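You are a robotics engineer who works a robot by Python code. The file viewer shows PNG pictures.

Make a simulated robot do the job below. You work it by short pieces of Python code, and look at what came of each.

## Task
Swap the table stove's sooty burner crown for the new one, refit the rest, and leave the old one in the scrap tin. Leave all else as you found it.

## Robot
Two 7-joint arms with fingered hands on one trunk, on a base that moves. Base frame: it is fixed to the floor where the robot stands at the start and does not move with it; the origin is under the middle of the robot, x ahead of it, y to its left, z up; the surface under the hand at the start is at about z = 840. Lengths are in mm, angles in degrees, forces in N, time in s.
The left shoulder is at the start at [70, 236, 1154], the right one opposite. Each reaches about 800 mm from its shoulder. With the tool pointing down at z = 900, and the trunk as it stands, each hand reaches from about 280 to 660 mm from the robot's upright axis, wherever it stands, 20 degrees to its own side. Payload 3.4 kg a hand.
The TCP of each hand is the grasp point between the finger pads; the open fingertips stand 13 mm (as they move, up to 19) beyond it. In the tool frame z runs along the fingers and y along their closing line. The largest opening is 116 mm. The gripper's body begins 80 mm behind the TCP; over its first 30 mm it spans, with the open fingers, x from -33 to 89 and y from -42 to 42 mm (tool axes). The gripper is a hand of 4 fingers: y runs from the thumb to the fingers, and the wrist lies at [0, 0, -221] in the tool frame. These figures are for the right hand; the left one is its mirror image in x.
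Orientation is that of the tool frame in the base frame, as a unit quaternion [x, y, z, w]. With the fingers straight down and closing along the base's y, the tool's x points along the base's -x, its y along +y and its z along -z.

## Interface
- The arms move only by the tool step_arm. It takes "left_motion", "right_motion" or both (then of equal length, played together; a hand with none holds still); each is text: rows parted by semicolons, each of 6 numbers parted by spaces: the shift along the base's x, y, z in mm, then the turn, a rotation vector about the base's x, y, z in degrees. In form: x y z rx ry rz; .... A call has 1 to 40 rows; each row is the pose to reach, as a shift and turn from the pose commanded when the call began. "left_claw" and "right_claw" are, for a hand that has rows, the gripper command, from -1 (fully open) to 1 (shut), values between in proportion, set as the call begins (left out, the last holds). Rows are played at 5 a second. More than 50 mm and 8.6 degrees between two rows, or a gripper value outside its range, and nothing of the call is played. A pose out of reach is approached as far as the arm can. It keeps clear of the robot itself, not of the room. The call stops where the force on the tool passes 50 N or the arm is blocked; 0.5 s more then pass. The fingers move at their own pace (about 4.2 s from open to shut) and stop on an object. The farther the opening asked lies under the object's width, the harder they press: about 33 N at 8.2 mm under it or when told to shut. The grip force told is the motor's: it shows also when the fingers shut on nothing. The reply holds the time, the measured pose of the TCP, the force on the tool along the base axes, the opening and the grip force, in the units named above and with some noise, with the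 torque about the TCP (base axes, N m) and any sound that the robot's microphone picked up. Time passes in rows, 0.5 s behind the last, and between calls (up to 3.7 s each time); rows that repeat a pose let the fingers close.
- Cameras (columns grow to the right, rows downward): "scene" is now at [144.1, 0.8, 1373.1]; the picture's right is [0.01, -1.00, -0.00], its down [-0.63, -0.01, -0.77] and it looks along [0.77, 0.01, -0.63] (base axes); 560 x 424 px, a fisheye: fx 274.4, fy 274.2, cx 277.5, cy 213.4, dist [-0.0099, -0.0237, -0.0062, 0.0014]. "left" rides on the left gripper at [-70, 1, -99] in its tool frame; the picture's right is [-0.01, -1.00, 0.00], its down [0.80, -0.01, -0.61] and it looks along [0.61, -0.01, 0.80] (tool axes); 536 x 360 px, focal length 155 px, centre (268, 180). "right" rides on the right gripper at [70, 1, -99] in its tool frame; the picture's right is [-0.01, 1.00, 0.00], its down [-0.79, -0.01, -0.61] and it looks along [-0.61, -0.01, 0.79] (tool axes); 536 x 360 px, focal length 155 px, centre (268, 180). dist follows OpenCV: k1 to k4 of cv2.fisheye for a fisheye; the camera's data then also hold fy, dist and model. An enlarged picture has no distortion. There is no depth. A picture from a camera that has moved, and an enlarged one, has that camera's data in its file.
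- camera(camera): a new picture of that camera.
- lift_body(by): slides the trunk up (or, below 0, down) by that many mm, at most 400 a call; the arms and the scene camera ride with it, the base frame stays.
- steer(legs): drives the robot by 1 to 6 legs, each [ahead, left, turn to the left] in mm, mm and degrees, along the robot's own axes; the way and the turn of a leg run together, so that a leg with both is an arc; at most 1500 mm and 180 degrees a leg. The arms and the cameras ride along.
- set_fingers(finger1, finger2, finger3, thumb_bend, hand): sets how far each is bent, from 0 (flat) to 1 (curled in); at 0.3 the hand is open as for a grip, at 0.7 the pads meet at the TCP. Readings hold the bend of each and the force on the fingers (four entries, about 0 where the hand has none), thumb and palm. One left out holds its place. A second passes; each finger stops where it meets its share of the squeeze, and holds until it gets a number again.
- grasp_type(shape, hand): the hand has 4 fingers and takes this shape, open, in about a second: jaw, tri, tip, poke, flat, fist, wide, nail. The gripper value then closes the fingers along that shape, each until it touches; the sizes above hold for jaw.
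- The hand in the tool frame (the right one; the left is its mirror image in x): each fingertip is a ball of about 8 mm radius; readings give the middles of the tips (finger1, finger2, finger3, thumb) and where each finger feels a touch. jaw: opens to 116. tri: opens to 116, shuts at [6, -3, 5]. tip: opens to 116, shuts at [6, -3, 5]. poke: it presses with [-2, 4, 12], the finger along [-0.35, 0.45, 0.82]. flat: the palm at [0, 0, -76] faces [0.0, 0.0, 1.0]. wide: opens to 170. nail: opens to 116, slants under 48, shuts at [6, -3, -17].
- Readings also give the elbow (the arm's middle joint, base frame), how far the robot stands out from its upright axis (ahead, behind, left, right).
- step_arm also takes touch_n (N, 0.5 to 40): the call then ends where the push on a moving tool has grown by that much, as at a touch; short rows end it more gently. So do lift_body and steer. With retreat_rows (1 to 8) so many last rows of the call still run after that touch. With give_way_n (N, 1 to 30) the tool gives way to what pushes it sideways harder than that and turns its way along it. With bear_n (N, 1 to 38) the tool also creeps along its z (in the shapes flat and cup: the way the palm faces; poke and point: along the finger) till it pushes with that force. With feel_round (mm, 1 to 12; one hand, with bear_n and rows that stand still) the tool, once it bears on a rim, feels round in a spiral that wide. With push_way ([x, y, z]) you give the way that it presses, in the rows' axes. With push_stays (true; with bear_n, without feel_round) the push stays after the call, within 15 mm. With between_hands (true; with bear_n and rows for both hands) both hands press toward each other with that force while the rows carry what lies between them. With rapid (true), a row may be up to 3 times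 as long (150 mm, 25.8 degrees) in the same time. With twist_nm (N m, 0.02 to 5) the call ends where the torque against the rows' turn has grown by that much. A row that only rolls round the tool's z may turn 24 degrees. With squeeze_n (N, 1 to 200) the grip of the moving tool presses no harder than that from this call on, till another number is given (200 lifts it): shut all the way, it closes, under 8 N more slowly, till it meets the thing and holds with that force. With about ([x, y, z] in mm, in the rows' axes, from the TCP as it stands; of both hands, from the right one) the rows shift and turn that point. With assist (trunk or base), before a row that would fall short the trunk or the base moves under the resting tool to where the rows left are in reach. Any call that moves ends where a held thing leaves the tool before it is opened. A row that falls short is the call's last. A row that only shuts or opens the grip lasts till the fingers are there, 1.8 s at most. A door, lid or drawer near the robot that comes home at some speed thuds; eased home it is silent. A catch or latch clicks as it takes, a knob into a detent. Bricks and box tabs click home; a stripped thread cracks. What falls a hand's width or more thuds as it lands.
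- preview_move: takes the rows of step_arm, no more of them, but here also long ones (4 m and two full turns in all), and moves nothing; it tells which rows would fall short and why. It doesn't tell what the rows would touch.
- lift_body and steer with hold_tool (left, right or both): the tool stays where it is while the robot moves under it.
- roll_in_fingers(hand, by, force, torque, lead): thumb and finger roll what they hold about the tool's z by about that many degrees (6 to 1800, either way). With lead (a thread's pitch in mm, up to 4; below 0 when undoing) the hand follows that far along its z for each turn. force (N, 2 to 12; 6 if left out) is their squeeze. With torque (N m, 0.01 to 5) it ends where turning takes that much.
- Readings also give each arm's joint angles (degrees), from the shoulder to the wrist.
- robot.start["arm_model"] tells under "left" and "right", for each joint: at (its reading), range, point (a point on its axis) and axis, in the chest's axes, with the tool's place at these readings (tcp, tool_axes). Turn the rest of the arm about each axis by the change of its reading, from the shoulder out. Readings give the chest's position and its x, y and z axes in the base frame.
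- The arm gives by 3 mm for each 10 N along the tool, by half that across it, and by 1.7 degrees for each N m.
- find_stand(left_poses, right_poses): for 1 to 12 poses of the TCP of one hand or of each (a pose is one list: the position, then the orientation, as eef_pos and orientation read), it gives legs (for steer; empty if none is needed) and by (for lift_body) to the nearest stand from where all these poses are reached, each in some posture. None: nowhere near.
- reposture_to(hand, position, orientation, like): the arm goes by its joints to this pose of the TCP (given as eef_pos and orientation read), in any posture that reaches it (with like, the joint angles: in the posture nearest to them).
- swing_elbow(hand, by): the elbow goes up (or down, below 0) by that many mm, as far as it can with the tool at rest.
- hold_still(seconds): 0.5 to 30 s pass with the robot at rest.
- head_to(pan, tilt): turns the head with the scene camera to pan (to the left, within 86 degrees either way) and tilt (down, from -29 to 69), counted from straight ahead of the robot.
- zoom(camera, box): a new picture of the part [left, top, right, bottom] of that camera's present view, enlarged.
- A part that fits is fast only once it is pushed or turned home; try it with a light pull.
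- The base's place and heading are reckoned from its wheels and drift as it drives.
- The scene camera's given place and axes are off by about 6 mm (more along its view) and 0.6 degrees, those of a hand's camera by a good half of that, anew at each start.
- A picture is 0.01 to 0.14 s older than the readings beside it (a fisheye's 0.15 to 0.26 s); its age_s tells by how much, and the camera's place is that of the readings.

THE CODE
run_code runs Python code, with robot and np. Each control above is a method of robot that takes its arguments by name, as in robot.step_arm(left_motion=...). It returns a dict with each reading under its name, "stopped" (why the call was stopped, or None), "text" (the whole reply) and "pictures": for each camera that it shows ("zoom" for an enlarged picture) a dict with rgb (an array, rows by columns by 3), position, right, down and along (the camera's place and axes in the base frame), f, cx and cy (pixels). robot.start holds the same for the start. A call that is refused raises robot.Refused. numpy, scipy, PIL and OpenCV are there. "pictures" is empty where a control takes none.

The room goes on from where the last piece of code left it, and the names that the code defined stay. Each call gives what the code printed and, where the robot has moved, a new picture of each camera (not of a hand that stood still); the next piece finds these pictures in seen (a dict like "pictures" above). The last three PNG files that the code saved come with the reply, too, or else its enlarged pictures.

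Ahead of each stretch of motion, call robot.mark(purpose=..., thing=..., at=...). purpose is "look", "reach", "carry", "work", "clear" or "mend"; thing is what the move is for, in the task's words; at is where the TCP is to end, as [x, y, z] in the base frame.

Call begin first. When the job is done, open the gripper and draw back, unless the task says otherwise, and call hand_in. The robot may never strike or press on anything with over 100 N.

Request:
begin()

```text
The code runs in /workdir/runs/start0.
time_s: 0.0
left_eef_pos: [384.8, 142.9, 1007.4]
left_orientation: [0.0, 1.0, 0.0, -0.002]
left_wrist_force: [0.3, 0.7, 0.9]
left_torque: [0.0, -0.02, -0.01]
left_grip_width: 115.6
left_finger_force: 0.0
left_shape: jaw
left_bend: [0.3, 0.3, 0.3, 0.3]
left_finger forces: [0.0, 0.1, 0.0, 0.0, 0.0, 0.0]
left_fingertips: [[-18.5, 67.4, 4.5], [19.3, 66.7, 4.8], [19.8, -66.0, 4.8], [-19.6, -65.4, 5.9]]
left_joint angles: [71.7, 42.0, -56.1, 121.2, -91.1, 115.1, -15.1]
left_elbow: [284.4, 402.6, 1099.8]
right_eef_pos: [483.2, -214.8, 1024.2]
right_orientation: [0.0, 1.0, 0.0, 0.0]
right_wrist_force: [0.4, -0.4, -0.1]
right_torque: [0.0, 0.0, 0.01]
right_grip_width: 115.7
right_finger_force: 0.0
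right_shape: jaw
right_bend: [0.3, 0.3, 0.3, 0.3]
right_finger forces: [0.0, 0.0, 0.0, 0.0, 0.0, 0.0]
right_fingertips: [[18.4, 66.1, 5.2], [-19.7, 65.7, 5.3], [-19.0, -65.6, 4.9], [19.6, -66.2, 4.9]]
right_joint angles: [76.4, 44.0, -56.1, 98.7, -96.8, 115.2, 140.2]
right_elbow: [280.6, -411.4, 1120.1]
trunk travel left (down, up): [-661.0, 279.0]
robot x, y, heading: [0.6, 3.3, 0.2]
stands out: [533.0, 263.0, 474.0, 486.0]
chest position: [3.1, 0.5, 1153.4]
chest axes: [[1.0, 0.0, -0.0029], [0.0, 1.0, 0.0002], [0.0029, -0.0002, 1.0]]
head pan, tilt: [0.7, 39.1]
at 0 s; pictures: scene, right, left
```

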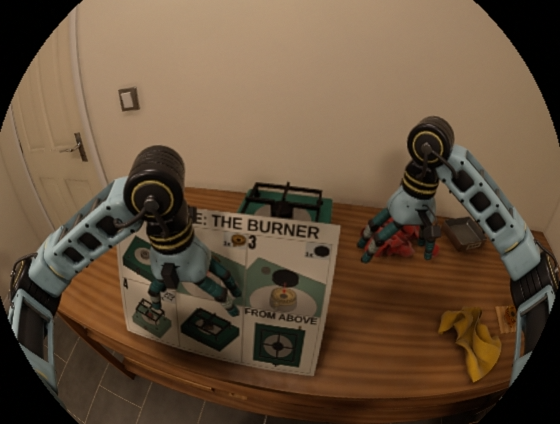

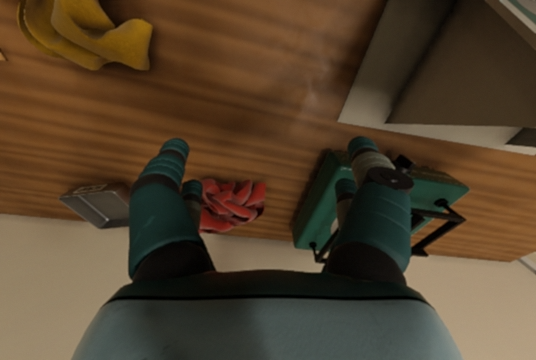

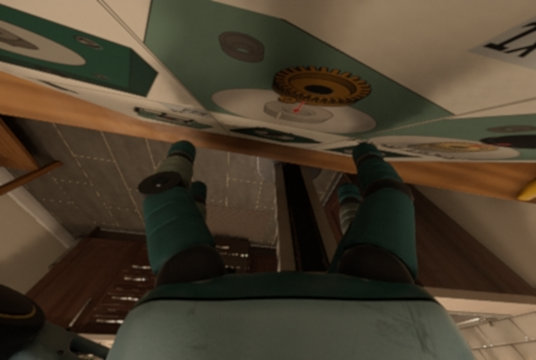

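```python
from PIL import Image
import json
print({k:v for k,v in robot.start.items() if k not in ('pictures','text')})
def Z(cam,box,name):
    r=robot.zoom(camera=cam,box=box); p=r['pictures']['zoom']; Image.fromarray(p['rgb']).save(name); print({k:(v if k!='rgb' else v.shape) for k,v in p.items()}); return p
Z('scene',[110,190,350,390],'a.png')
Z('scene',[225,160,345,250],'b.png')
Z('scene',[350,190,530,330],'c.png')
```

```text
{'stopped': None, 'time_s': 0.0, 'left_eef_pos': [384.8, 142.9, 1007.4], 'left_orientation': [0.0, 1.0, 0.0, -0.002], 'left_wrist_force': [0.3, 0.7, 0.9], 'left_torque': [0.0, -0.02, -0.01], 'left_grip_width': 115.6, 'left_finger_force': 0.0, 'left_shape': 'jaw', 'left_bend': [0.3, 0.3, 0.3, 0.3], 'left_finger forces': [0.0, 0.1, 0.0, 0.0, 0.0, 0.0], 'left_fingertips': [[-18.5, 67.4, 4.5], [19.3, 66.7, 4.8], [19.8, -66.0, 4.8], [-19.6, -65.4, 5.9]], 'left_joint angles': [71.7, 42.0, -56.1, 121.2, -91.1, 115.1, -15.1], 'left_elbow': [284.4, 402.6, 1099.8], 'right_eef_pos': [483.2, -214.8, 1024.2], 'right_orientation': [0.0, 1.0, 0.0, 0.0], 'right_wrist_force': [0.4, -0.4, -0.1], 'right_torque': [0.0, 0.0, 0.01], 'right_grip_width': 115.7, 'right_finger_force': 0.0, 'right_shape': 'jaw', 'right_bend': [0.3, 0.3, 0.3, 0.3], 'right_finger forces': [0.0, 0.0, 0.0, 0.0, 0.0, 0.0], 'right_fingertips': [[18.4, 66.1, 5.2], [-19.7, 65.7, 5.3], [-19.0, -65.6, 4.9], [19.6, -66.2, 4.9]], 'right_joint angles': [76.4, 44.0, -56.1, 98.7, -96.8, 115.2, 140.2], 'right_elbow': [280.6, -411.4, 1120.1], 'trunk travel left (down, up)': [-661.0, 279.0], 'robot x, y, heading': [0.6, 3.3, 0.2], 'stands out': [533.0, 263.0, 474.0, 486.0], 'chest position': [3.1, 0.5, 1153.4], 'chest axes': [[1.0, 0.0, -0.0029], [0.0, 1.0, 0.0002], [0.0029, -0.0002, 1.0]], 'head pan, tilt':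 [0.7, 39.1], 'arm_model': {'left': {'at': [71.72, 41.98, -56.06, 121.19, -91.07, 115.13, -15.1], 'range': [[-66.0, 170.0], [-23.0, 147.0], [-147.0, 147.0], [2.0, 144.0], [-164.0, 164.0], [-115.0, 115.0], [-172.0, 172.0]], 'point': [[66.7, 169.4, 0.3], [66.7, 236.3, 0.2], [124.7, 291.2, -18.7], [280.0, 401.6, -52.7], [330.5, 323.9, -11.7], [378.7, 143.6, 76.2], [379.0, 143.6, 21.2]], 'axis': [[0.0, -1.0, 0.0002], [0.311, 0.0002, 0.9504], [-0.7065, -0.6689, 0.2313], [0.0969, -0.4151, -0.9046], [-0.2339, 0.8739, -0.4261], [0.9654, 0.2606, 0.0046], [-0.0048, 0.0003, 1.0]], 'slides': [False, False, False, False, False, False, False], 'tcp': [379.8, 143.5, -145.2], 'tool_axes': [[-1.0, 0.0, -0.0048], [0.0, 1.0, -0.0003], [0.0048, -0.0003, -1.0]]}, 'right': {'at': [76.41, 43.96, -56.13, 98.65, -96.83, 115.23, 140.21], 'range': [[-66.0, 170.0], [-23.0, 147.0], [-147.0, 147.0], [2.0, 144.0], [-164.0, 164.0], [-115.0, 115.0], [-172.0, 172.0]], 'point': [[66.7, -169.0, 0.3], [66.7, -235.9, 0.3], [124.1, -292.8, -13.4], [278.0, -408.6, -33.6], [356.8, -358.2, 5.0], [475.8, -214.7, 93.5], [476.1, -214.7, 38.5]], 'axis': [[0.0, -1.0, 0.0002], [-0.2321, -0.0002, -0.9727], [0.7002, -0.6942, -0.167], [-0.1836, -0.4011, 0.8975], [0.5768, 0.6953, 0.4287], [-0.7685, 0.6398, -0.0038], [0.0047, -0.0003, -1.0]], 'slides': [False, False, False, False, False, False, False], 'tcp': [476.9, -214.7, -127.9], 'tool_axes': [[-1.0, -0.0002, -0.0047], [-0.0002, 1.0, -0.0003], [0.0047, -0.0003, -1.0]]}}}
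{'position': array([1.4410e+02, 8.0000e-01, 1.3731e+03]), 'right': array([ 1.200e-02, -9.999e-01, -2.000e-04]), 'down': array([-0.6326, -0.0074, -0.7744]), 'along': array([ 0.7744,  0.0095, -0.6327]), 'f': 462.1, 'cx': 410.9, 'cy': 86.0, 'age_s': 0.219, 'rgb': (560, 560, 3)}
{'position': array([1.4410e+02, 8.0000e-01, 1.3731e+03]), 'right': array([ 1.200e-02, -9.999e-01, -2.000e-04]), 'down': array([-0.6326, -0.0074, -0.7744]), 'along': array([ 0.7744,  0.0095, -0.6327]), 'f': 1241.0, 'cx': 243.8, 'cy': 319.9, 'age_s': 0.219, 'rgb': (560, 560, 3)}
{'position': array([1.4410e+02, 8.0000e-01, 1.3731e+03]), 'right': array([ 1.200e-02, -9.999e-01, -2.000e-04]), 'down': array([-0.6326, -0.0074, -0.7744]), 'along': array([ 0.7744,  0.0095, -0.6327]), 'f': 409.2, 'cx': -111.3, 'cy': 151.4, 'age_s': 0.219, 'rgb': (560, 560, 3)}
at 0 s; pictures: a.png, b.png, c.png
```

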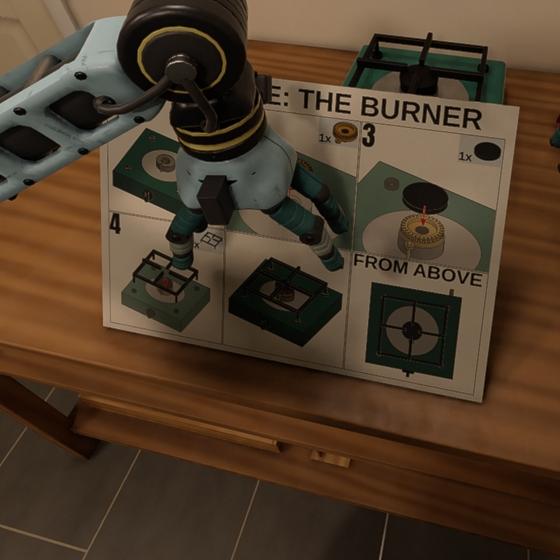

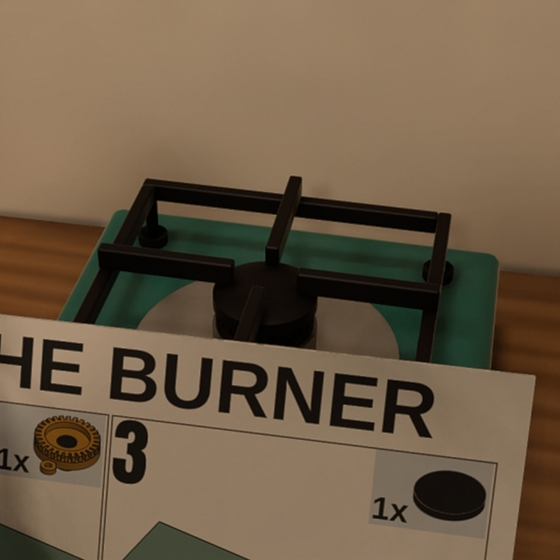

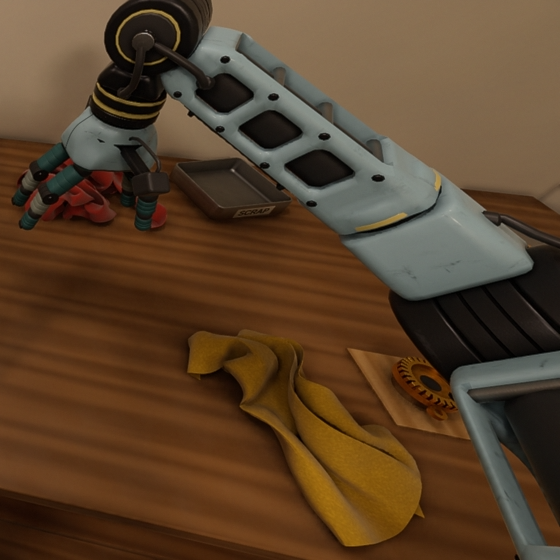

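```python
Z('left',[170,0,400,160],'a.png')
Z('scene',[235,235,335,325],'b.png')
Z('scene',[235,300,330,380],'c.png')
```

```text
{'position': array([ 455.9,  143.5, 1106.6]), 'right': array([ 9.5e-03, -1.0e+00,  9.0e-04]), 'down': array([-0.7945, -0.0069,  0.6072]), 'along': array([-0.6072, -0.0065, -0.7945]), 'f': 348.0, 'cx': 229.8, 'cy': 405.0, 'age_s': 0.036, 'rgb': (360, 536, 3)}
{'position': array([1.4410e+02, 8.0000e-01, 1.3731e+03]), 'right': array([ 1.200e-02, -9.999e-01, -2.000e-04]), 'down': array([-0.6326, -0.0074, -0.7744]), 'along': array([ 0.7744,  0.0095, -0.6327]), 'f': 1427.9, 'cx': 236.6, 'cy': -90.2, 'age_s': 0.219, 'rgb': (560, 560, 3)}
{'position': array([1.4410e+02, 8.0000e-01, 1.3731e+03]), 'right': array([ 1.200e-02, -9.999e-01, -2.000e-04]), 'down': array([-0.6326, -0.0074, -0.7744]), 'along': array([ 0.7744,  0.0095, -0.6327]), 'f': 1380.8, 'cx': 249.3, 'cy': -438.8, 'age_s': 0.219, 'rgb': (560, 560, 3)}
at 0 s; pictures: a.png, b.png, c.png
```

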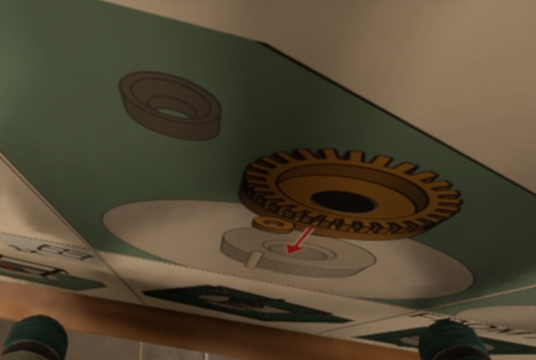

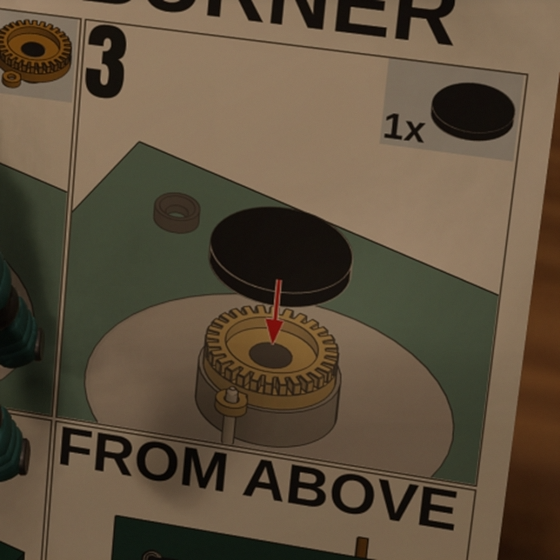

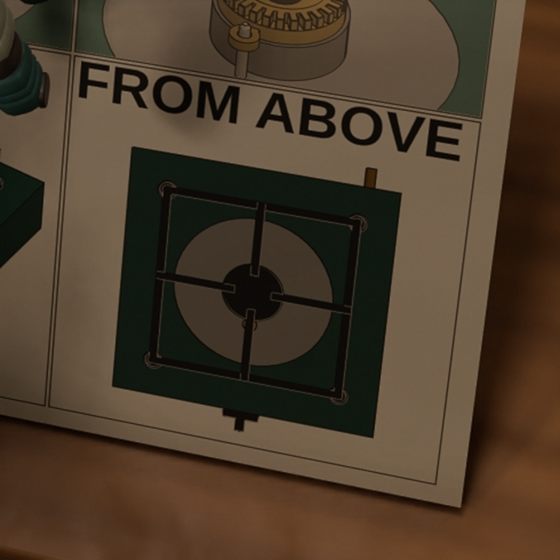

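```python
Z('scene',[115,270,245,365],'a.png')
Z('scene',[115,225,175,285],'b.png')
Z('scene',[485,295,535,345],'c.png')
```

```text
{'position': array([1.4410e+02, 8.0000e-01, 1.3731e+03]), 'right': array([ 1.200e-02, -9.999e-01, -2.000e-04]), 'down': array([-0.6326, -0.0074, -0.7744]), 'along': array([ 0.7744,  0.0095, -0.6327]), 'f': 832.5, 'cx': 660.2, 'cy': -116.1, 'age_s': 0.219, 'rgb': (560, 560, 3)}
{'position': array([1.4410e+02, 8.0000e-01, 1.3731e+03]), 'right': array([ 1.200e-02, -9.999e-01, -2.000e-04]), 'down': array([-0.6326, -0.0074, -0.7744]), 'along': array([ 0.7744,  0.0095, -0.6327]), 'f': 1825.4, 'cx': 1277.5, 'cy': -42.8, 'age_s': 0.219, 'rgb': (560, 560, 3)}
{'position': array([1.4410e+02, 8.0000e-01, 1.3731e+03]), 'right': array([ 1.200e-02, -9.999e-01, -2.000e-04]), 'down': array([-0.6326, -0.0074, -0.7744]), 'along': array([ 0.7744,  0.0095, -0.6327]), 'f': 682.4, 'cx': -693.0, 'cy': -176.9, 'age_s': 0.219, 'rgb': (560, 560, 3)}
at 0 s; pictures: a.png, b.png, c.png
```

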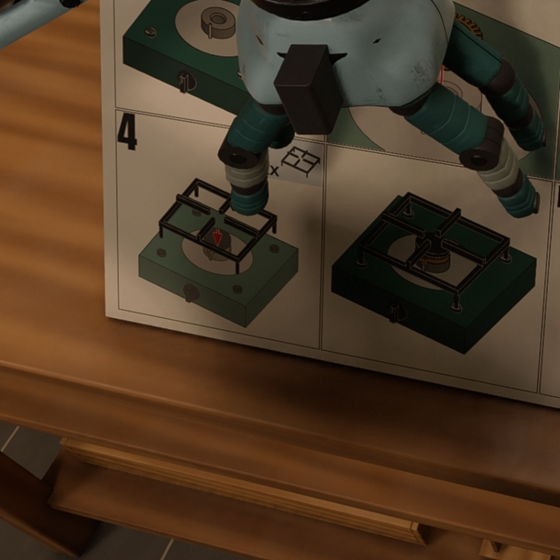

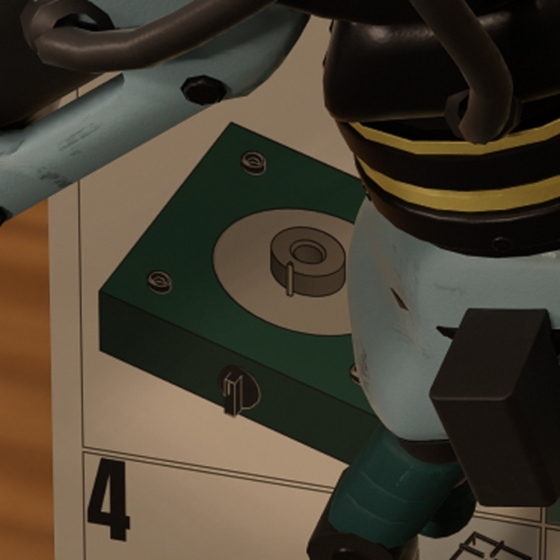

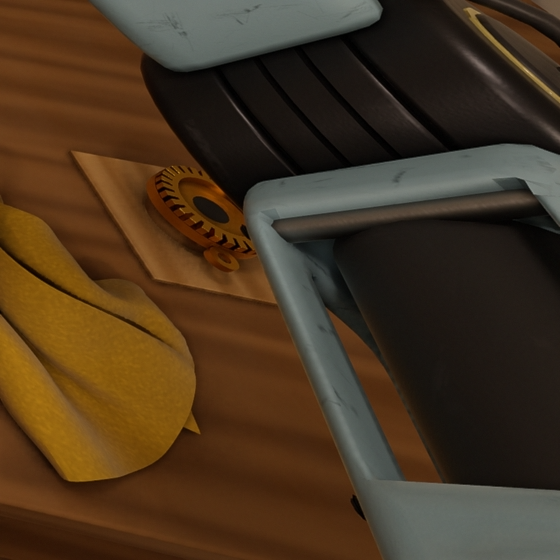

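```python
import cv2
from scipy.spatial.transform import Rotation as R
np.set_printoptions(precision=1,suppress=True,linewidth=160)
def ray(p,u,v):
    if p.get('dist') is not None and len(p.get('dist'))>0:
        K=np.array([[p['f'],0,p['cx']],[0,p.get('fy',p['f']),p['cy']],[0,0,1.]])
        xy=cv2.fisheye.undistortPoints(np.array([[[u,v]]],float),K,np.array(p['dist'],float))[0,0]
    else:
        xy=[(u-p['cx'])/p['f'],(v-p['cy'])/p['f']]
    d=xy[0]*np.array(p['right'])+xy[1]*np.array(p['down'])+np.array(p['along'])
    return np.array(p['position'],float),d/np.linalg.norm(d)
def onz(p,u,v,z):
    o,d=ray(p,u,v); return o+d*(z-o[2])/d[2]
def proj(p,X):
    X=np.atleast_2d(np.array(X,float))-np.array(p['position'])
    c=np.stack([X@np.array(p['right']),X@np.array(p['down']),X@np.array(p['along'])],1)
    if p.get('dist') is not None and len(p.get('dist'))>0:
        K=np.array([[p['f'],0,p['cx']],[0,p.get('fy',p['f']),p['cy']],[0,0,1.]])
        return cv2.fisheye.distortPoints((c[:,:2]/c[:,2:])[None],K,np.array(p['dist'],float))[0]
    return c[:,:2]/c[:,2:]*p['f']+[p['cx'],p['cy']]
def tri(*obs):
    A=np.zeros((3,3));b=np.zeros(3)
    rs=[ray(*o) for o in obs]
    for o,d in rs:
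        M=np.eye(3)-np.outer(d,d);A+=M;b+=M@o
    X=np.linalg.solve(A,b)
    return X,[round(float(np.linalg.norm(np.cross(X-o,d))),1) for o,d in rs]
S0=robot.start['pictures']['scene'];R0=robot.start['pictures']['right'];L0=robot.start['pictures']['left']
print({k:v for k,v in S0.items() if k!='rgb'})
for n,uv in dict(cardBL=(127,332),cardBR=(316,376),edge=(250,388),edge2=(420,398),edge0=(120,337),back=(370,206),back2=(200,187),tin=(464,240),crown=(511,318),red=(400,245),yel=(470,340)).items():
    print(n,onz(S0,*uv,840))
def Z(cam,box,name=None,gain=1.0):
    r=robot.zoom(camera=cam,box=[int(round(b)) for b in box]); p=r['pictures']['zoom']
    if name: save(p,name,gain)
    return p
def save(p,name,gain=1.0,scale=1):
    im=(255*np.clip(p['rgb']/255.,0,1)**(1/gain)).astype(np.uint8)
    if scale!=1: im=cv2.resize(im,None,fx=scale,fy=scale,interpolation=cv2.INTER_CUBIC)
    Image.fromarray(im).save(name)
zr0=Z('right',[280,130,490,280],'a.png',1.5)
zr1=Z('right',[320,0,536,170],'b.png',1.5)
save(S0,'c.png',1.3,2)
```

```text
{'position': array([ 144.1,    0.8, 1373.1]), 'right': array([ 0., -1., -0.]), 'down': array([-0.6, -0. , -0.8]), 'along': array([ 0.8,  0. , -0.6]), 'f': 274.4, 'cx': 277.5, 'cy': 213.4, 'fy': 274.2, 'dist': array([-0., -0., -0.,  0.]), 'model': 'fisheye', 'age_s': 0.219}
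cardBL [365.1 346.6 840. ]
cardBR [301.  -71.5 840. ]
edge [274.7  54.4 840. ]
edge2 [ 218.  -282.2  840. ]
edge0 [348.2 361.3 840. ]
back [ 839.  -297.1  840. ]
back2 [943.9 290.2 840. ]
tin [ 666.9 -599.5  840. ]
crown [ 347.8 -640.8  840. ]
red [ 656.8 -345.8  840. ]
yel [ 325.3 -455.2  840. ]
at 0 s; pictures: a.png, b.png, c.png
```

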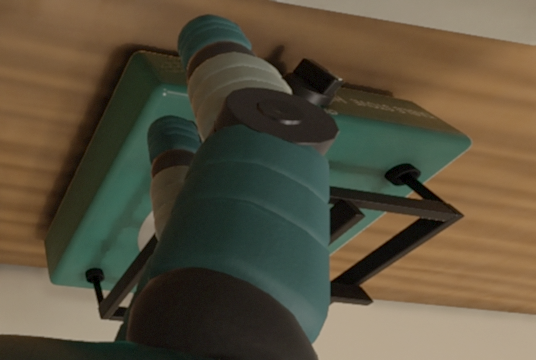

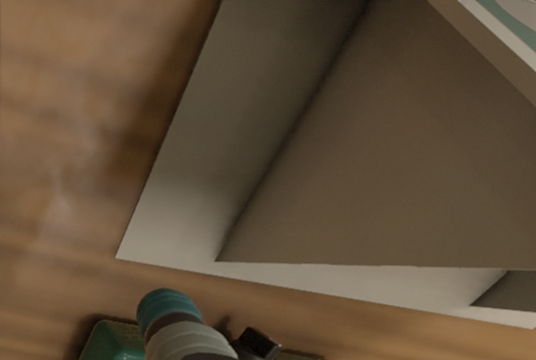

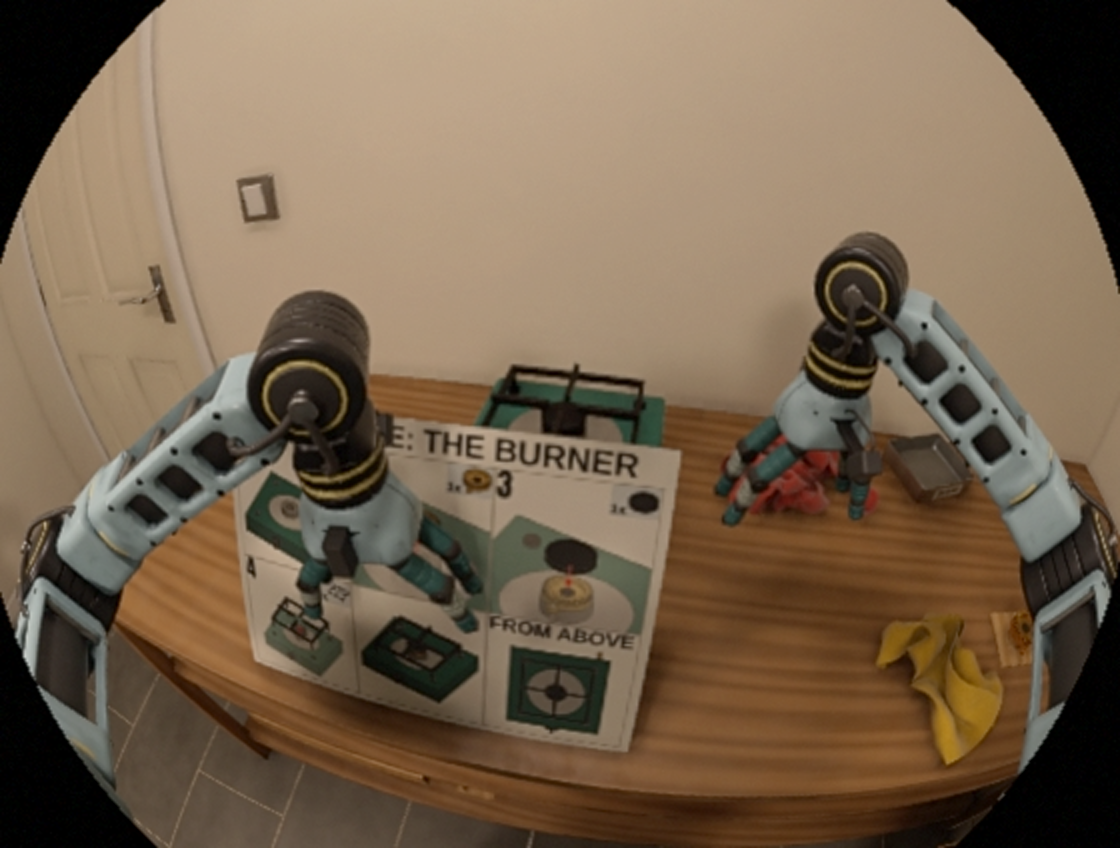

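```python
o,d=ray(S0,340.5,225)
BR=np.array([301,-71.5,840]);n=np.array([0.151,0.988,0])
print('card top right',o+d*((BR-o)@n)/(d@n))
print('card foot back',onz(zr1,117,259,842),onz(zr1,536,328,842),onz(zr1,222,0,842))
zs=Z('scene',[225,160,345,250],'a.png',1.6)
# correspondences
print('frame back right top',tri((zs,446,214),(zr0,103,319)))
print('socket back right',tri((zs,438,269),(zr0,94,275)))
print('body back right',tri((zs,499,255),(zr0,50,284)))
print('body front right bottom',onz(zr0,135,52,840),'back right bottom',onz(zr0,45,243,840))
for z in (890,900,910): print(z,onz(zr0,160,90,z),onz(zr0,471,142,z),onz(zr0,50,284,z),onz(zs,499,255,z),onz(zs,114,210,z))
save(L0,'b.png',1.8,2)
save(R0,'c.png',1.5,2)
```

```text
card top right [ 473.   -97.8 1081. ]
card foot back [499.9 -91.2 842. ] [568.3 325.4 842. ] [355.7 -69.7 842. ]
frame back right top (array([ 753.6, -112.8,  962.7]), [5.0, 5.0])
socket back right (array([ 754.9, -111.7,  920.8]), [4.4, 4.4])
body back right (array([ 773.2, -152.5,  919.1]), [5.2, 5.2])
body front right bottom [558.4 -92.2 840. ] back right bottom [ 827.5 -144.9  840. ]
890 [564.  -88.1 890. ] [617. 181. 890.] [ 836.2 -144.3  890. ] [ 804.8 -158.9  890. ] [854.2  99.1 890. ]
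900 [557.5 -93.6 900. ] [608.3 163.9 900. ] [ 818.  -147.3  900. ] [ 791.1 -155.6  900. ] [839.5  97.  900. ]
910 [551.1 -99.  910. ] [599.5 146.9 910. ] [ 799.8 -150.3  910. ] [ 777.4 -152.3  910. ] [824.8  95.  910. ]
at 0 s; pictures: a.png, b.png, c.png
```

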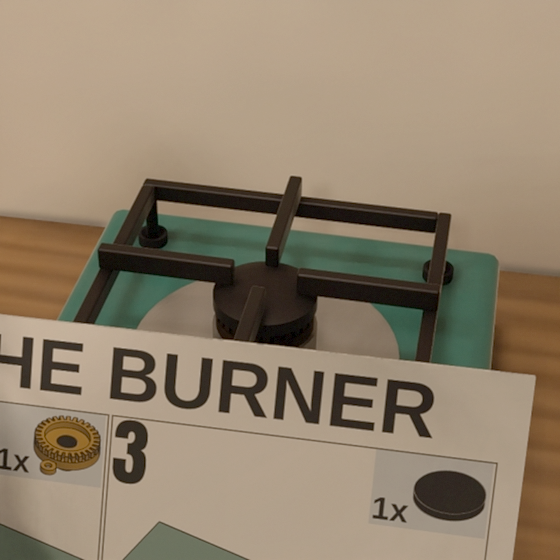

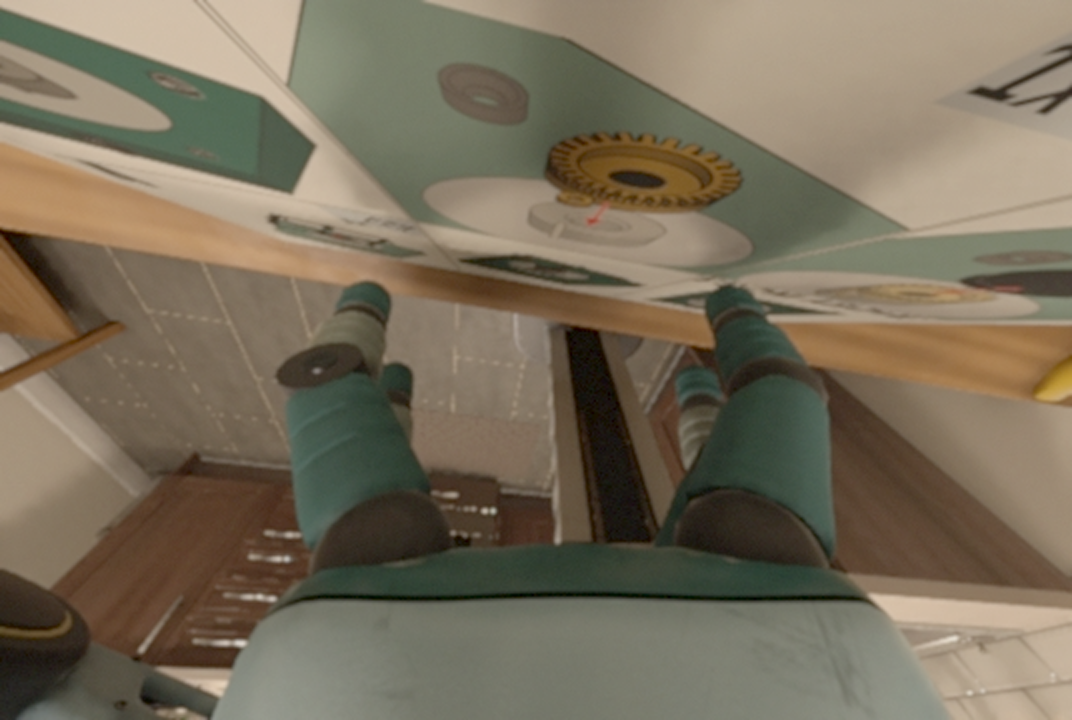

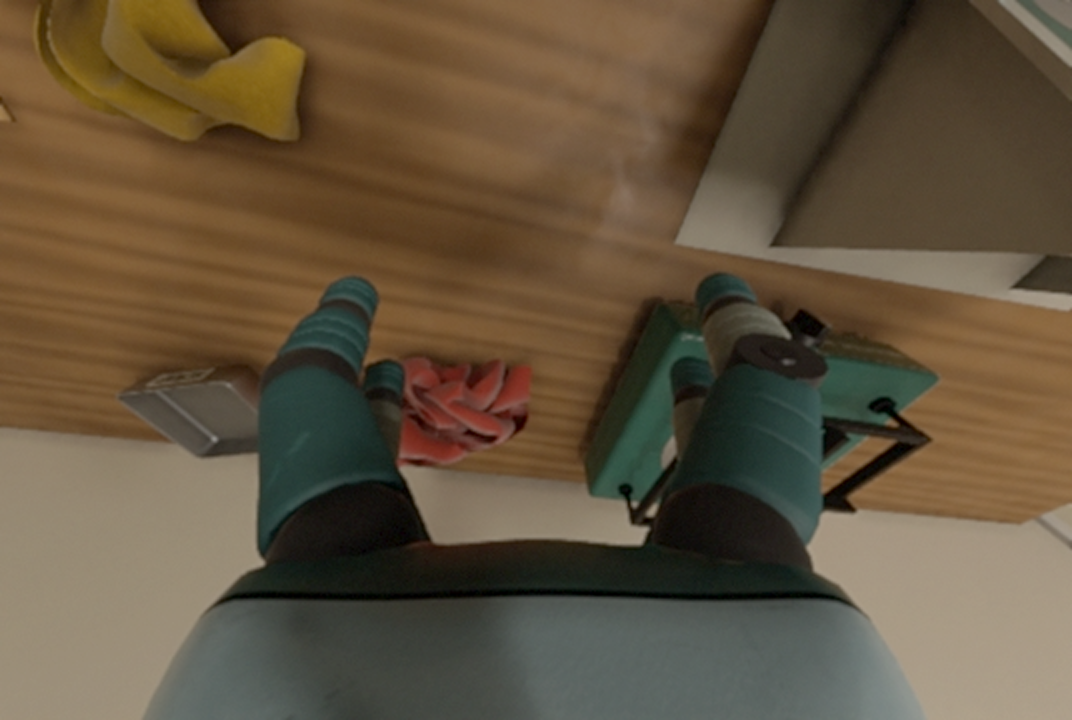

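```python
for uv in [(291,166),(300,215),(311,268)]:
    o,d=ray(L0,*uv); print('column',o+d*(3-o[1])/d[1])
print('leg',onz(L0,60,163,0))
zt=Z('scene',[435,205,495,265],'a.png',1.5)
zc=Z('scene',[490,298,530,338],'b.png',1.5)
zl=Z('left',[240,140,360,220],'c.png',2)
def quat(yaw,tilt=None):
    r=R.from_euler('z',yaw,degrees=True)*R.from_quat([0,1,0,0])
    if tilt is not None: r=R.from_rotvec(tilt,degrees=True)*r
    return r
P=lambda p,y:[float(x) for x in list(p)+list(quat(y).as_quat())]
r=robot.find_stand(right_poses=[P([690,-5,935],-11),P([690,-5,1050],-11),P([667,-600,870],-30),P([348,-641,860],0),P([410,-300,890],-11)])
print(r['text'])
```

```text
column [-29.1   3.  334.9]
column [-57.    3.  677.5]
column [-58.6   3.  888.2]
leg [-227.5 1862.4    0. ]
legs: None
by: None
at 0 s; pictures: scene, a.png, b.png, c.png
```

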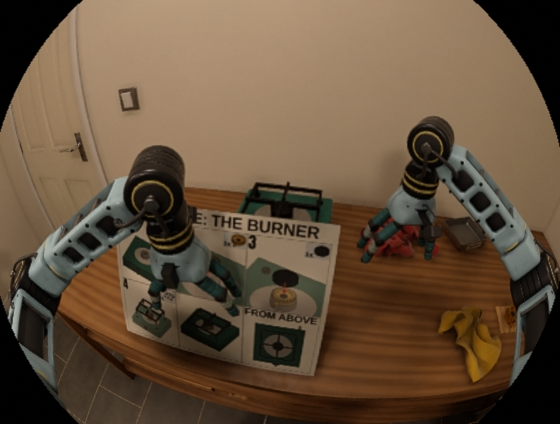

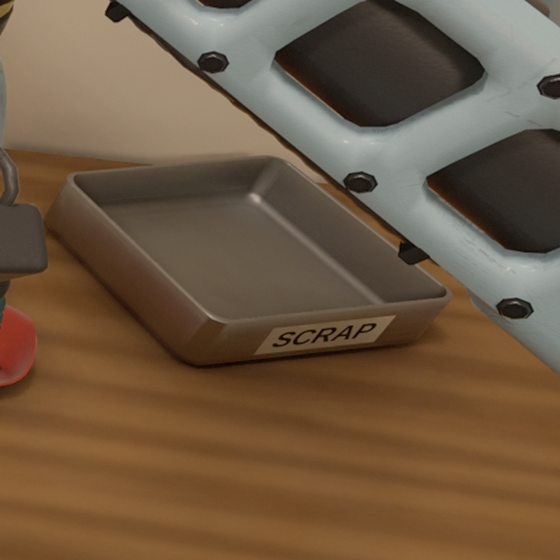

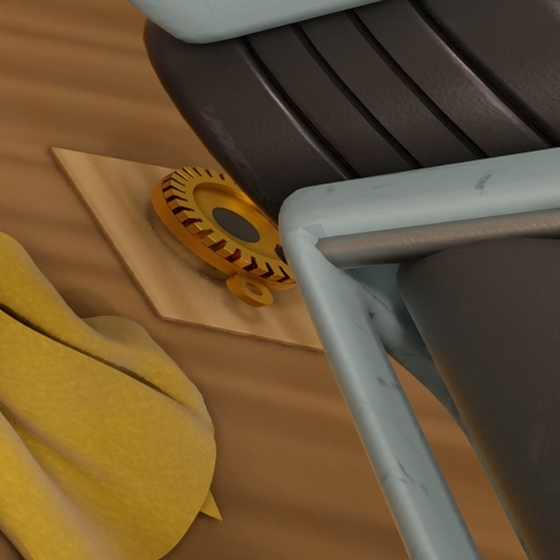

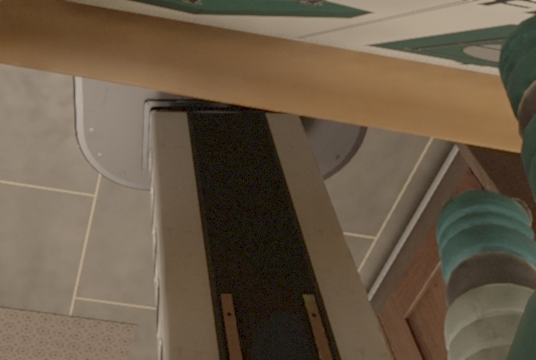

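```python
from scipy.optimize import least_squares
AM=robot.start['arm_model']['right']
def fk(q,AM=AM):
    Rm=np.eye(3);t=np.zeros(3);pts=[]
    for i in range(7):
        p=np.array(AM['point'][i]);a=np.array(AM['axis'][i]);a=a/np.linalg.norm(a)
        pts.append(Rm@p+t)
        Ri=R.from_rotvec(a*np.radians(q[i]-AM['at'][i])).as_matrix()
        t=Rm@(p-Ri@p)+t;Rm=Rm@Ri
    return Rm@np.array(AM['tcp'])+t,Rm@np.array(AM['tool_axes']).T,pts
lo,hi=np.array(AM['range']).T
def ik(base,pos,rot,q0=None):
    bx,by,h,lift=base
    Rb=R.from_euler('z',h,degrees=True).as_matrix();tb=np.array([bx,by,1153.4+lift])+Rb@[3,0,0]
    p=Rb.T@(np.array(pos)-tb);Rt=Rb.T@rot.as_matrix()
    q0=np.clip(np.array([60,40,-56,80,-90,80,110.]) if q0 is None else q0,lo+1,hi-1)
    def f(q):
        a,b,_=fk(q);return np.r_[a-p,5*R.from_matrix(b@Rt.T).as_rotvec(degrees=True),0.02*(q-q0)]
    s=least_squares(f,q0,bounds=(lo,hi));pts=fk(s.x)[2]
    return s.x,np.linalg.norm(s.fun[:6]),Rb@pts[3]+tb
for uv in [(68,174),(279,154),(453,292),(215,321)]: print('tin rim',onz(zt,*uv,868))
for uv in [(190,367),(415,343),(46,230)]: print('tin bot',onz(zt,*uv,840))
print('crown',onz(zc,236,225,858),onz(zc,252,288,855),'board',onz(zc,52,147,842),onz(zc,162,317,842))
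print('red',[onz(R0,*uv,845) for uv in [(265,183),(205,180)]],'yel',[onz(R0,*uv,845) for uv in [(150,70),(152,22),(95,70)]])
for base in [(130,-80,15,150),(130,-80,15,130),(140,-60,10,140),(160,-40,0,140)]:
    print(base);q=None
    for n,p,y in [('stove',[690,-5,935],-11),('stoveup',[690,-5,1050],-11),('bar',[680,-54,965],79),('bar',[680,-54,965],-101),('fbar',[641,4,965],-11),('sup',[470,-309,890],79),('supf',[431,-250,890],-11),('cap',[520,-460,850],-11),('tin',[660,-590,865],-11),('new',[341,-620,860],-5)]:
        q,e,el=ik(base,p,quat(y));print('  ',n,q,round(e,1),el)
```

```text
tin rim [ 734.4 -533.8  868. ]
tin rim [ 753.7 -665.9  868. ]
tin rim [ 642.8 -683.4  868. ]
tin rim [ 620.9 -547.7  868. ]
tin bot [ 614.8 -545.5  840. ]
tin bot [ 632.8 -673.5  840. ]
tin bot [ 717.5 -524.7  840. ]
crown [ 351.7 -633.2  858. ] [ 322.6 -614.6  855. ] board [ 400.2 -588.1  842. ] [ 313.1 -570.3  842. ]
red [array([ 633.8, -223.7,  845. ]), array([ 623.9, -359. ,  845. ])] yel [array([ 421.2, -387.4,  845. ]), array([ 371.8, -361.4,  845. ]), array([ 420.4, -468.1,  845. ])]
(130, -80, 15, 150)
   stove [  65.    10.4  -73.9   55.4 -116.3   85.   158.7] 0.0 [ 507.5 -246.  1195.8]
   stoveup [  74.6   13.9  -70.4   64.8 -110.2   97.5  163. ] 0.0 [ 524.5 -259.3 1241.6]
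   bar [  68.1   24.2  -78.    73.4 -109.7   86.9   73.6] 0.0 [ 517.  -310.2 1212.6]
   bar [  73.1    2.6 -147.     2.   -13.2   78.1  172. ] 196.5 [ 504.3 -220.7 1201.8]
   fbar [  63.3   15.3  -72.4   73.7 -117.2   91.7  170. ] 0.0 [ 508.2 -270.4 1190.5]
   sup [  35.9   86.5  -79.8  132.4 -124.8   61.6   80.7] 0.0 [ 358.2 -543.9 1270.3]
   supf [ -13.2   65.5  -31.4  138.1 -139.8   82.2  172. ] 0.0 [ 316.7 -525.4 1174.4]
   cap [  35.7   93.8  -84.2  107.3 -104.3   43.3  135.8] 0.0 [ 337.6 -553.1 1297.2]
   tin [ 37.   71.3 -61.7  50.5 -87.2  63.   90.4] 0.0 [ 398.9 -512.  1223. ]
   new [  53.1  118.9 -123.3  102.5  -76.4   23.2   78.6] 0.0 [ 228.2 -557.8 1357.6]
(130, -80, 15, 130)
   stove [  66.4   11.5  -73.3   58.  -115.5   87.4  159.8] 0.0 [ 511.1 -250.4 1182.7]
   stoveup [  76.6   13.9  -69.8   65.2 -109.    99.4  163.4] 0.0 [ 526.5 -259.1 1231. ]
   bar [  69.7   24.9  -77.1   75.1 -108.7   89.1   74.3] 0.0 [ 519.4 -312.7 1200.1]
   bar [  75.5    2.6 -147.     2.   -14.3   81.1  172. ] 200.8 [ 508.2 -219.5 1192.7]
   fbar [  65.1   15.8  -71.8   75.3 -115.8   93.8  170.8] 0.0 [ 511.9 -272.  1178.6]
   sup [  37.5   89.   -78.4  135.4 -122.    63.3   80. ] 0.0 [ 352.8 -547.1 1261.3]
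   supf [ -15.2   66.   -26.5  141.2 -137.5   85.1  172. ] 0.0 [ 314.9 -527.9 1158.2]
   cap [  38.2   96.9  -84.4  110.3 -103.    45.4  135.1] 0.0 [ 329.1 -555.5 1288.9]
   tin [ 38.5  74.7 -62.9  54.8 -86.6  64.3  92.2] 0.0 [ 393.4 -519.7 1216.3]
   new [  53.7  123.5 -120.5  105.4  -78.3   27.1   78.7] 0.0 [ 211.1 -552.8 1348.8]
(140, -60, 10, 140)
   stove [  66.     7.1  -74.9   55.7 -116.1   86.1  157.4] 0.0 [ 501.3 -242.1 1189.7]
   stoveup [  76.    10.   -71.2   64.1 -109.5   98.2  161.4] 0.0 [ 517.5 -254.  1237.4]
   bar [  69.5   20.7  -78.9   73.1 -109.2   87.9   71.9] 0.0 [ 509.2 -305.7 1206.7]
   bar [  74.7   -1.3 -147.     2.   -15.5   79.7  172. ] 192.8 [ 499.2 -214.  1199.1]
   fbar [  64.5   12.2  -73.5   74.1 -116.7   92.8  168.6] 0.0 [ 501.6 -267.1 1184.4]
   sup [  37.7   84.9  -78.3  132.2 -122.5   64.5   75.4] 0.0 [ 332.8 -539.6 1255.9]
   supf [   1.1   70.2  -44.2  138.6 -135.6   80.3  172. ] 0.0 [ 315.8 -523.  1182.9]
   cap [  36.7   91.2  -80.4  106.1 -103.5   48.2  131.1] 0.0 [ 314.2 -547.1 1278.7]
   tin [ 43.5  65.  -60.7  45.5 -93.3  67.6  87.2] 0.0 [ 394.9 -495.6 1203.5]
   new [  51.   116.7 -116.1  101.3  -76.2   27.8   76.6] 0.0 [ 209.7 -547.1 1346.6]
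(160, -40, 0, 140)
   stove [  67.4   -5.1  -77.9   47.4 -115.8   84.8  152.3] 0.0 [ 481.5 -223.8 1196.2]
   stoveup [  77.7   -1.7  -73.7   57.  -109.3   96.9  156.8] 0.0 [ 497.8 -240.1 1244.3]
   bar [  71.     9.3  -81.6   66.9 -109.1   87.4   67.6] 0.0 [ 490.9 -292.  1209.3]
   bar [  75.   -10.3 -147.     2.   -18.2   78.8  172. ] 184.2 [ 480.9 -211.7 1202.1]
   fbar [  65.9    1.8  -76.8   68.7 -116.7   92.   164.6] 0.0 [ 483.  -256.7 1188.4]
   sup [  41.4   75.3  -78.1  128.5 -122.2   70.8   68.5] 0.0 [ 298.2 -533.4 1225.6]
   supf [  30.7   67.2  -72.3  135.5 -132.2   79.5  169.8] 0.0 [ 304.5 -517.3 1185.4]
   cap [  36.9   80.5  -72.9  101.7 -106.9   57.6  125.9] 0.0 [ 280.1 -541.1 1241.1]
   tin [  55.8   48.2  -64.2   30.7 -100.8   70.8   80.2] 0.0 [ 403.7 -462.6 1191.2]
   new [  43.5  108.2 -101.5   98.9  -79.7   33.3   78.5] 0.0 [ 185.1 -544.5 1332.2]
at 0 s; pictures: none, as the robot has not moved
```

```python
def show(r,keys=('stopped','time_s','right_eef_pos','right_orientation','right_wrist_force','right_torque','right_grip_width','right_finger_force','right_finger forces','right_fingertips','right_joint angles','right_elbow')):
    global last; last=r
    for l in r['text'].split('\n'):
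        if not l.startswith(('left_','chest axes','stands out','trunk travel','right_shape','head pan')): print(l)
robot.mark(purpose='reach',thing='pan support',at=[652,-163,1174])
r=robot.lift_body(by=150); print(r['stopped'],r['left_eef_pos'])
if not r['stopped']:
    r=robot.steer(legs=[[118,-99,15]]); print(r['text'])
    r=robot.head_to(pan=-15,tilt=54); show(r)
```

```text
None [386.3, 143.8, 1156.9]
time_s: 6.3
left_eef_pos: [415.5, 145.2, 1156.9]
left_orientation: [-0.046, 0.999, 0.0, 0.0]
left_wrist_force: [-0.1, 0.1, 0.1]
left_torque: [0.03, 0.02, 0.0]
left_grip_width: 115.6
left_finger_force: 0.0
left_shape: jaw
left_bend: [0.3, 0.3, 0.3, 0.3]
left_finger forces: [0.1, 0.0, 0.0, 0.0, 0.0, 0.0]
left_fingertips: [[-18.5, 67.4, 4.5], [19.3, 66.7, 4.8], [19.8, -66.0, 4.8], [-19.6, -65.4, 5.9]]
left_joint angles: [72.1, 42.1, -56.3, 121.2, -90.7, 115.0, -15.1]
left_elbow: [292.2, 392.8, 1250.5]
right_eef_pos: [547.5, -201.5, 1172.6]
right_orientation: [-0.047, 0.999, 0.001, -0.002]
right_wrist_force: [-0.2, -0.1, 0.1]
right_torque: [0.0, 0.01, 0.0]
right_grip_width: 115.7
right_finger_force: 0.0
right_shape: jaw
right_bend: [0.3, 0.3, 0.3, 0.3]
right_finger forces: [0.0, 0.0, 0.0, 0.0, 0.0, 0.0]
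right_fingertips: [[18.4, 66.1, 5.2], [-19.7, 65.7, 5.3], [-19.0, -65.6, 4.9], [19.6, -66.2, 4.9]]
right_joint angles: [77.1, 44.2, -56.8, 98.6, -96.3, 115.0, 140.3]
right_elbow: [364.7, -414.5, 1270.7]
trunk travel left (down, up): [-810.0, 130.0]
robot x, y, heading: [45.6, -34.4, 5.3]
stands out: [533.0, 263.0, 474.0, 486.0]
chest position: [48.2, -33.4, 1303.3]
chest axes: [[0.9957, 0.0927, -0.0029], [-0.0927, 0.9957, 0.0002], [0.0029, 0.0001, 1.0]]
head pan, tilt: [0.7, 39.1]
stops so far: 1
stopped in leg 1: the robot was blocked (the scanner: something stands in the base's way); the commanded pose is now the measured one
time_s: 7.5
right_eef_pos: [547.5, -201.5, 1172.6]
right_orientation: [-0.047, 0.999, 0.001, -0.002]
right_wrist_force: [-0.4, 0.4, -0.7]
right_torque: [0.01, 0.01, 0.02]
right_grip_width: 115.7
right_finger_force: 0.1
right_bend: [0.3, 0.3, 0.3, 0.3]
right_finger forces: [0.0, 0.0, 0.1, 0.0, 0.1, 0.0]
right_fingertips: [[18.4, 66.1, 5.2], [-19.7, 65.7, 5.3], [-19.0, -65.6, 4.9], [19.6, -66.2, 4.9]]
right_joint angles: [77.1, 44.2, -56.8, 98.6, -96.3, 115.0, 140.3]
right_elbow: [364.7, -414.5, 1270.7]
robot x, y, heading: [45.6, -34.5, 5.3]
chest position: [48.3, -33.4, 1303.3]
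stops so far: 1
at 8 s; pictures: scene, right, left
```

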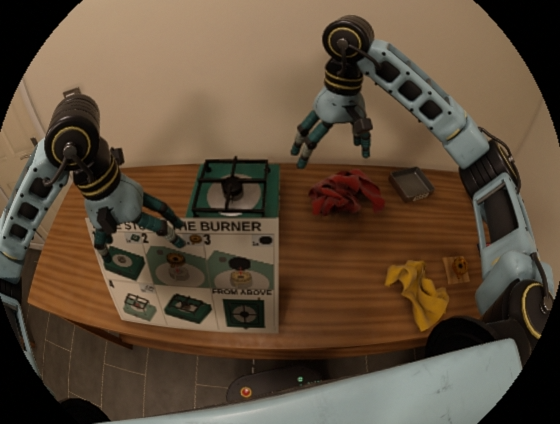

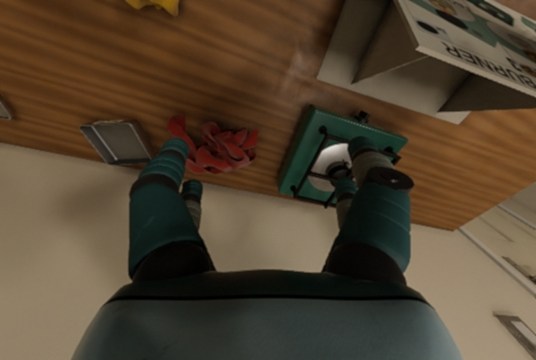

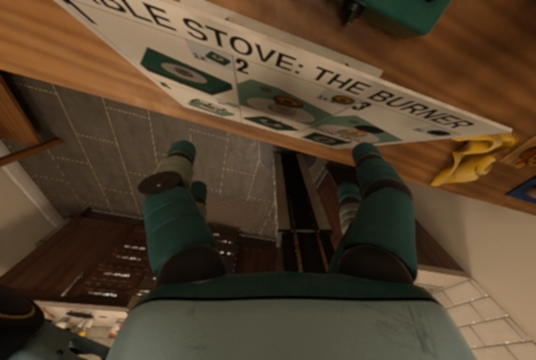

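```python
S1,R1,L1=seen['scene'],seen['right'],seen['left']
za=Z('scene',[190,310,370,420],'a.png',2.2)
zb=Z('left',[470,125,536,210],'b.png',1.8)
zc1=Z('right',[0,80,160,180],'c.png',1.6)
for uv in [(30,304),(130,336),(280,345),(400,340),(75,168),(280,166),(450,170)]: print(onz(S1,*uv,840))
```

```text
[406.9 787.5 840. ]
[320.9 322.6 840. ]
[267.7 -63.5 840. ]
[ 205.9 -359.2  840. ]
[1043.2  727.9  840. ]
[ 840.9 -164.2  840. ]
[ 741.2 -849.2  840. ]
at 8 s; pictures: a.png, b.png, c.png
```

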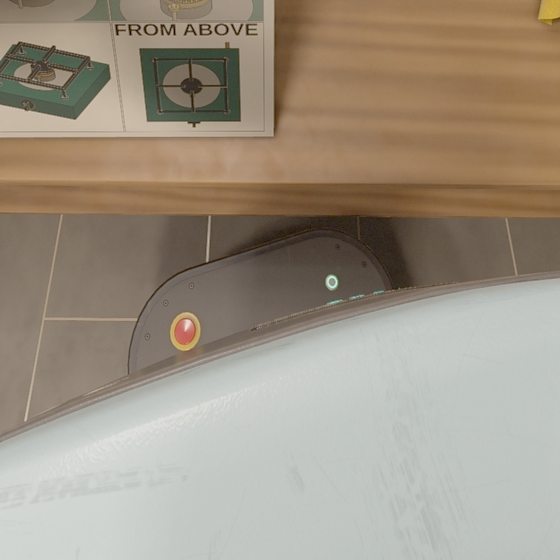

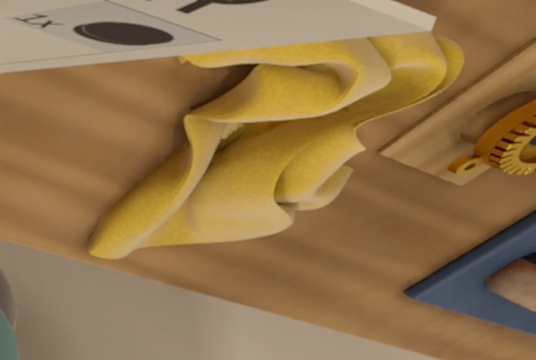

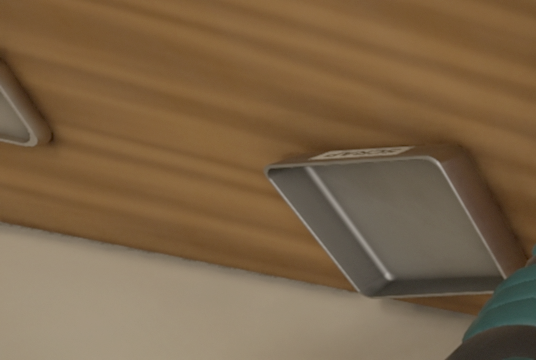

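```python
for z in (200,250,300,350):
    print(z,'left',onz(zl,76,100,z),'rear',onz(zl,140,188,z),'right',onz(zl,365,128,z))
    Rb=R.from_euler('z',5.3,degrees=True).as_matrix()
    print([ (Rb.T@(onz(za,*uv,z)-[45.6,-34.5,0]))[:2] for uv in [(128,375),(131,340),(145,305),(180,272),(250,250),(320,230),(350,235),(375,258),(392,290)]])
print('edge',[onz(za,*uv,838) for uv in [(0,183),(550,186),(0,212),(550,218)]])
zs1=Z('scene',[180,145,290,230],'a.png',1.7)
zn1=Z('scene',[436,247,480,291],'b.png',1.6)
zr2=Z('right',[270,90,420,215],'c.png',1.6)
print(S1['position'])
```

```text
200 left [-84.8 212.  200. ] rear [-253.5  111.1  200. ] right [-131.4 -237.8  200. ]
[array([ 88.2, 225. ]), array([130.3, 214.7]), array([169.9, 186.2]), array([199.6, 122. ]), array([199.3,  -0.7]), array([ 196.1, -126.8]), array([ 175.4, -175.4]), array([ 132.4, -205.9]), array([  82.7, -217.7])]
250 left [-55.  208.3 250. ] rear [-214.4  112.9  250. ] right [ -99.  -216.8  250. ]
[array([ 89.7, 215.7]), array([130.2, 205.7]), array([168.3, 178.3]), array([196.8, 116.6]), array([196.6,  -1.4]), array([ 193.5, -122.7]), array([ 173.6, -169.4]), array([ 132.2, -198.7]), array([  84.5, -210. ])]
300 left [-25.2 204.5 300. ] rear [-175.3  114.7  300. ] right [ -66.6 -195.8  300. ]
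[array([ 91.3, 206.3]), array([130.1, 196.7]), array([166.7, 170.4]), array([194.1, 111.2]), array([193.8,  -2.1]), array([ 190.9, -118.5]), array([ 171.7, -163.3]), array([ 132. , -191.5]), array([  86.2, -202.4])]
350 left [  4.6 200.7 350. ] rear [-136.2  116.5  350. ] right [ -34.2 -174.7  350. ]
[array([ 92.8, 196.9]), array([130. , 187.8]), array([165.1, 162.5]), array([191.3, 105.8]), array([191.1,  -2.8]), array([ 188.3, -114.4]), array([ 169.9, -157.3]), array([ 131.9, -184.3]), array([  88. , -194.7])]
edge [array([301.1, 192.8, 838. ]), array([ 212.5, -311. ,  838. ]), array([277. , 190.9, 838. ]), array([ 188.4, -300.2,  838. ])]
[ 174.7  -41.3 1500.3]
at 8 s; pictures: a.png, b.png, c.png
```

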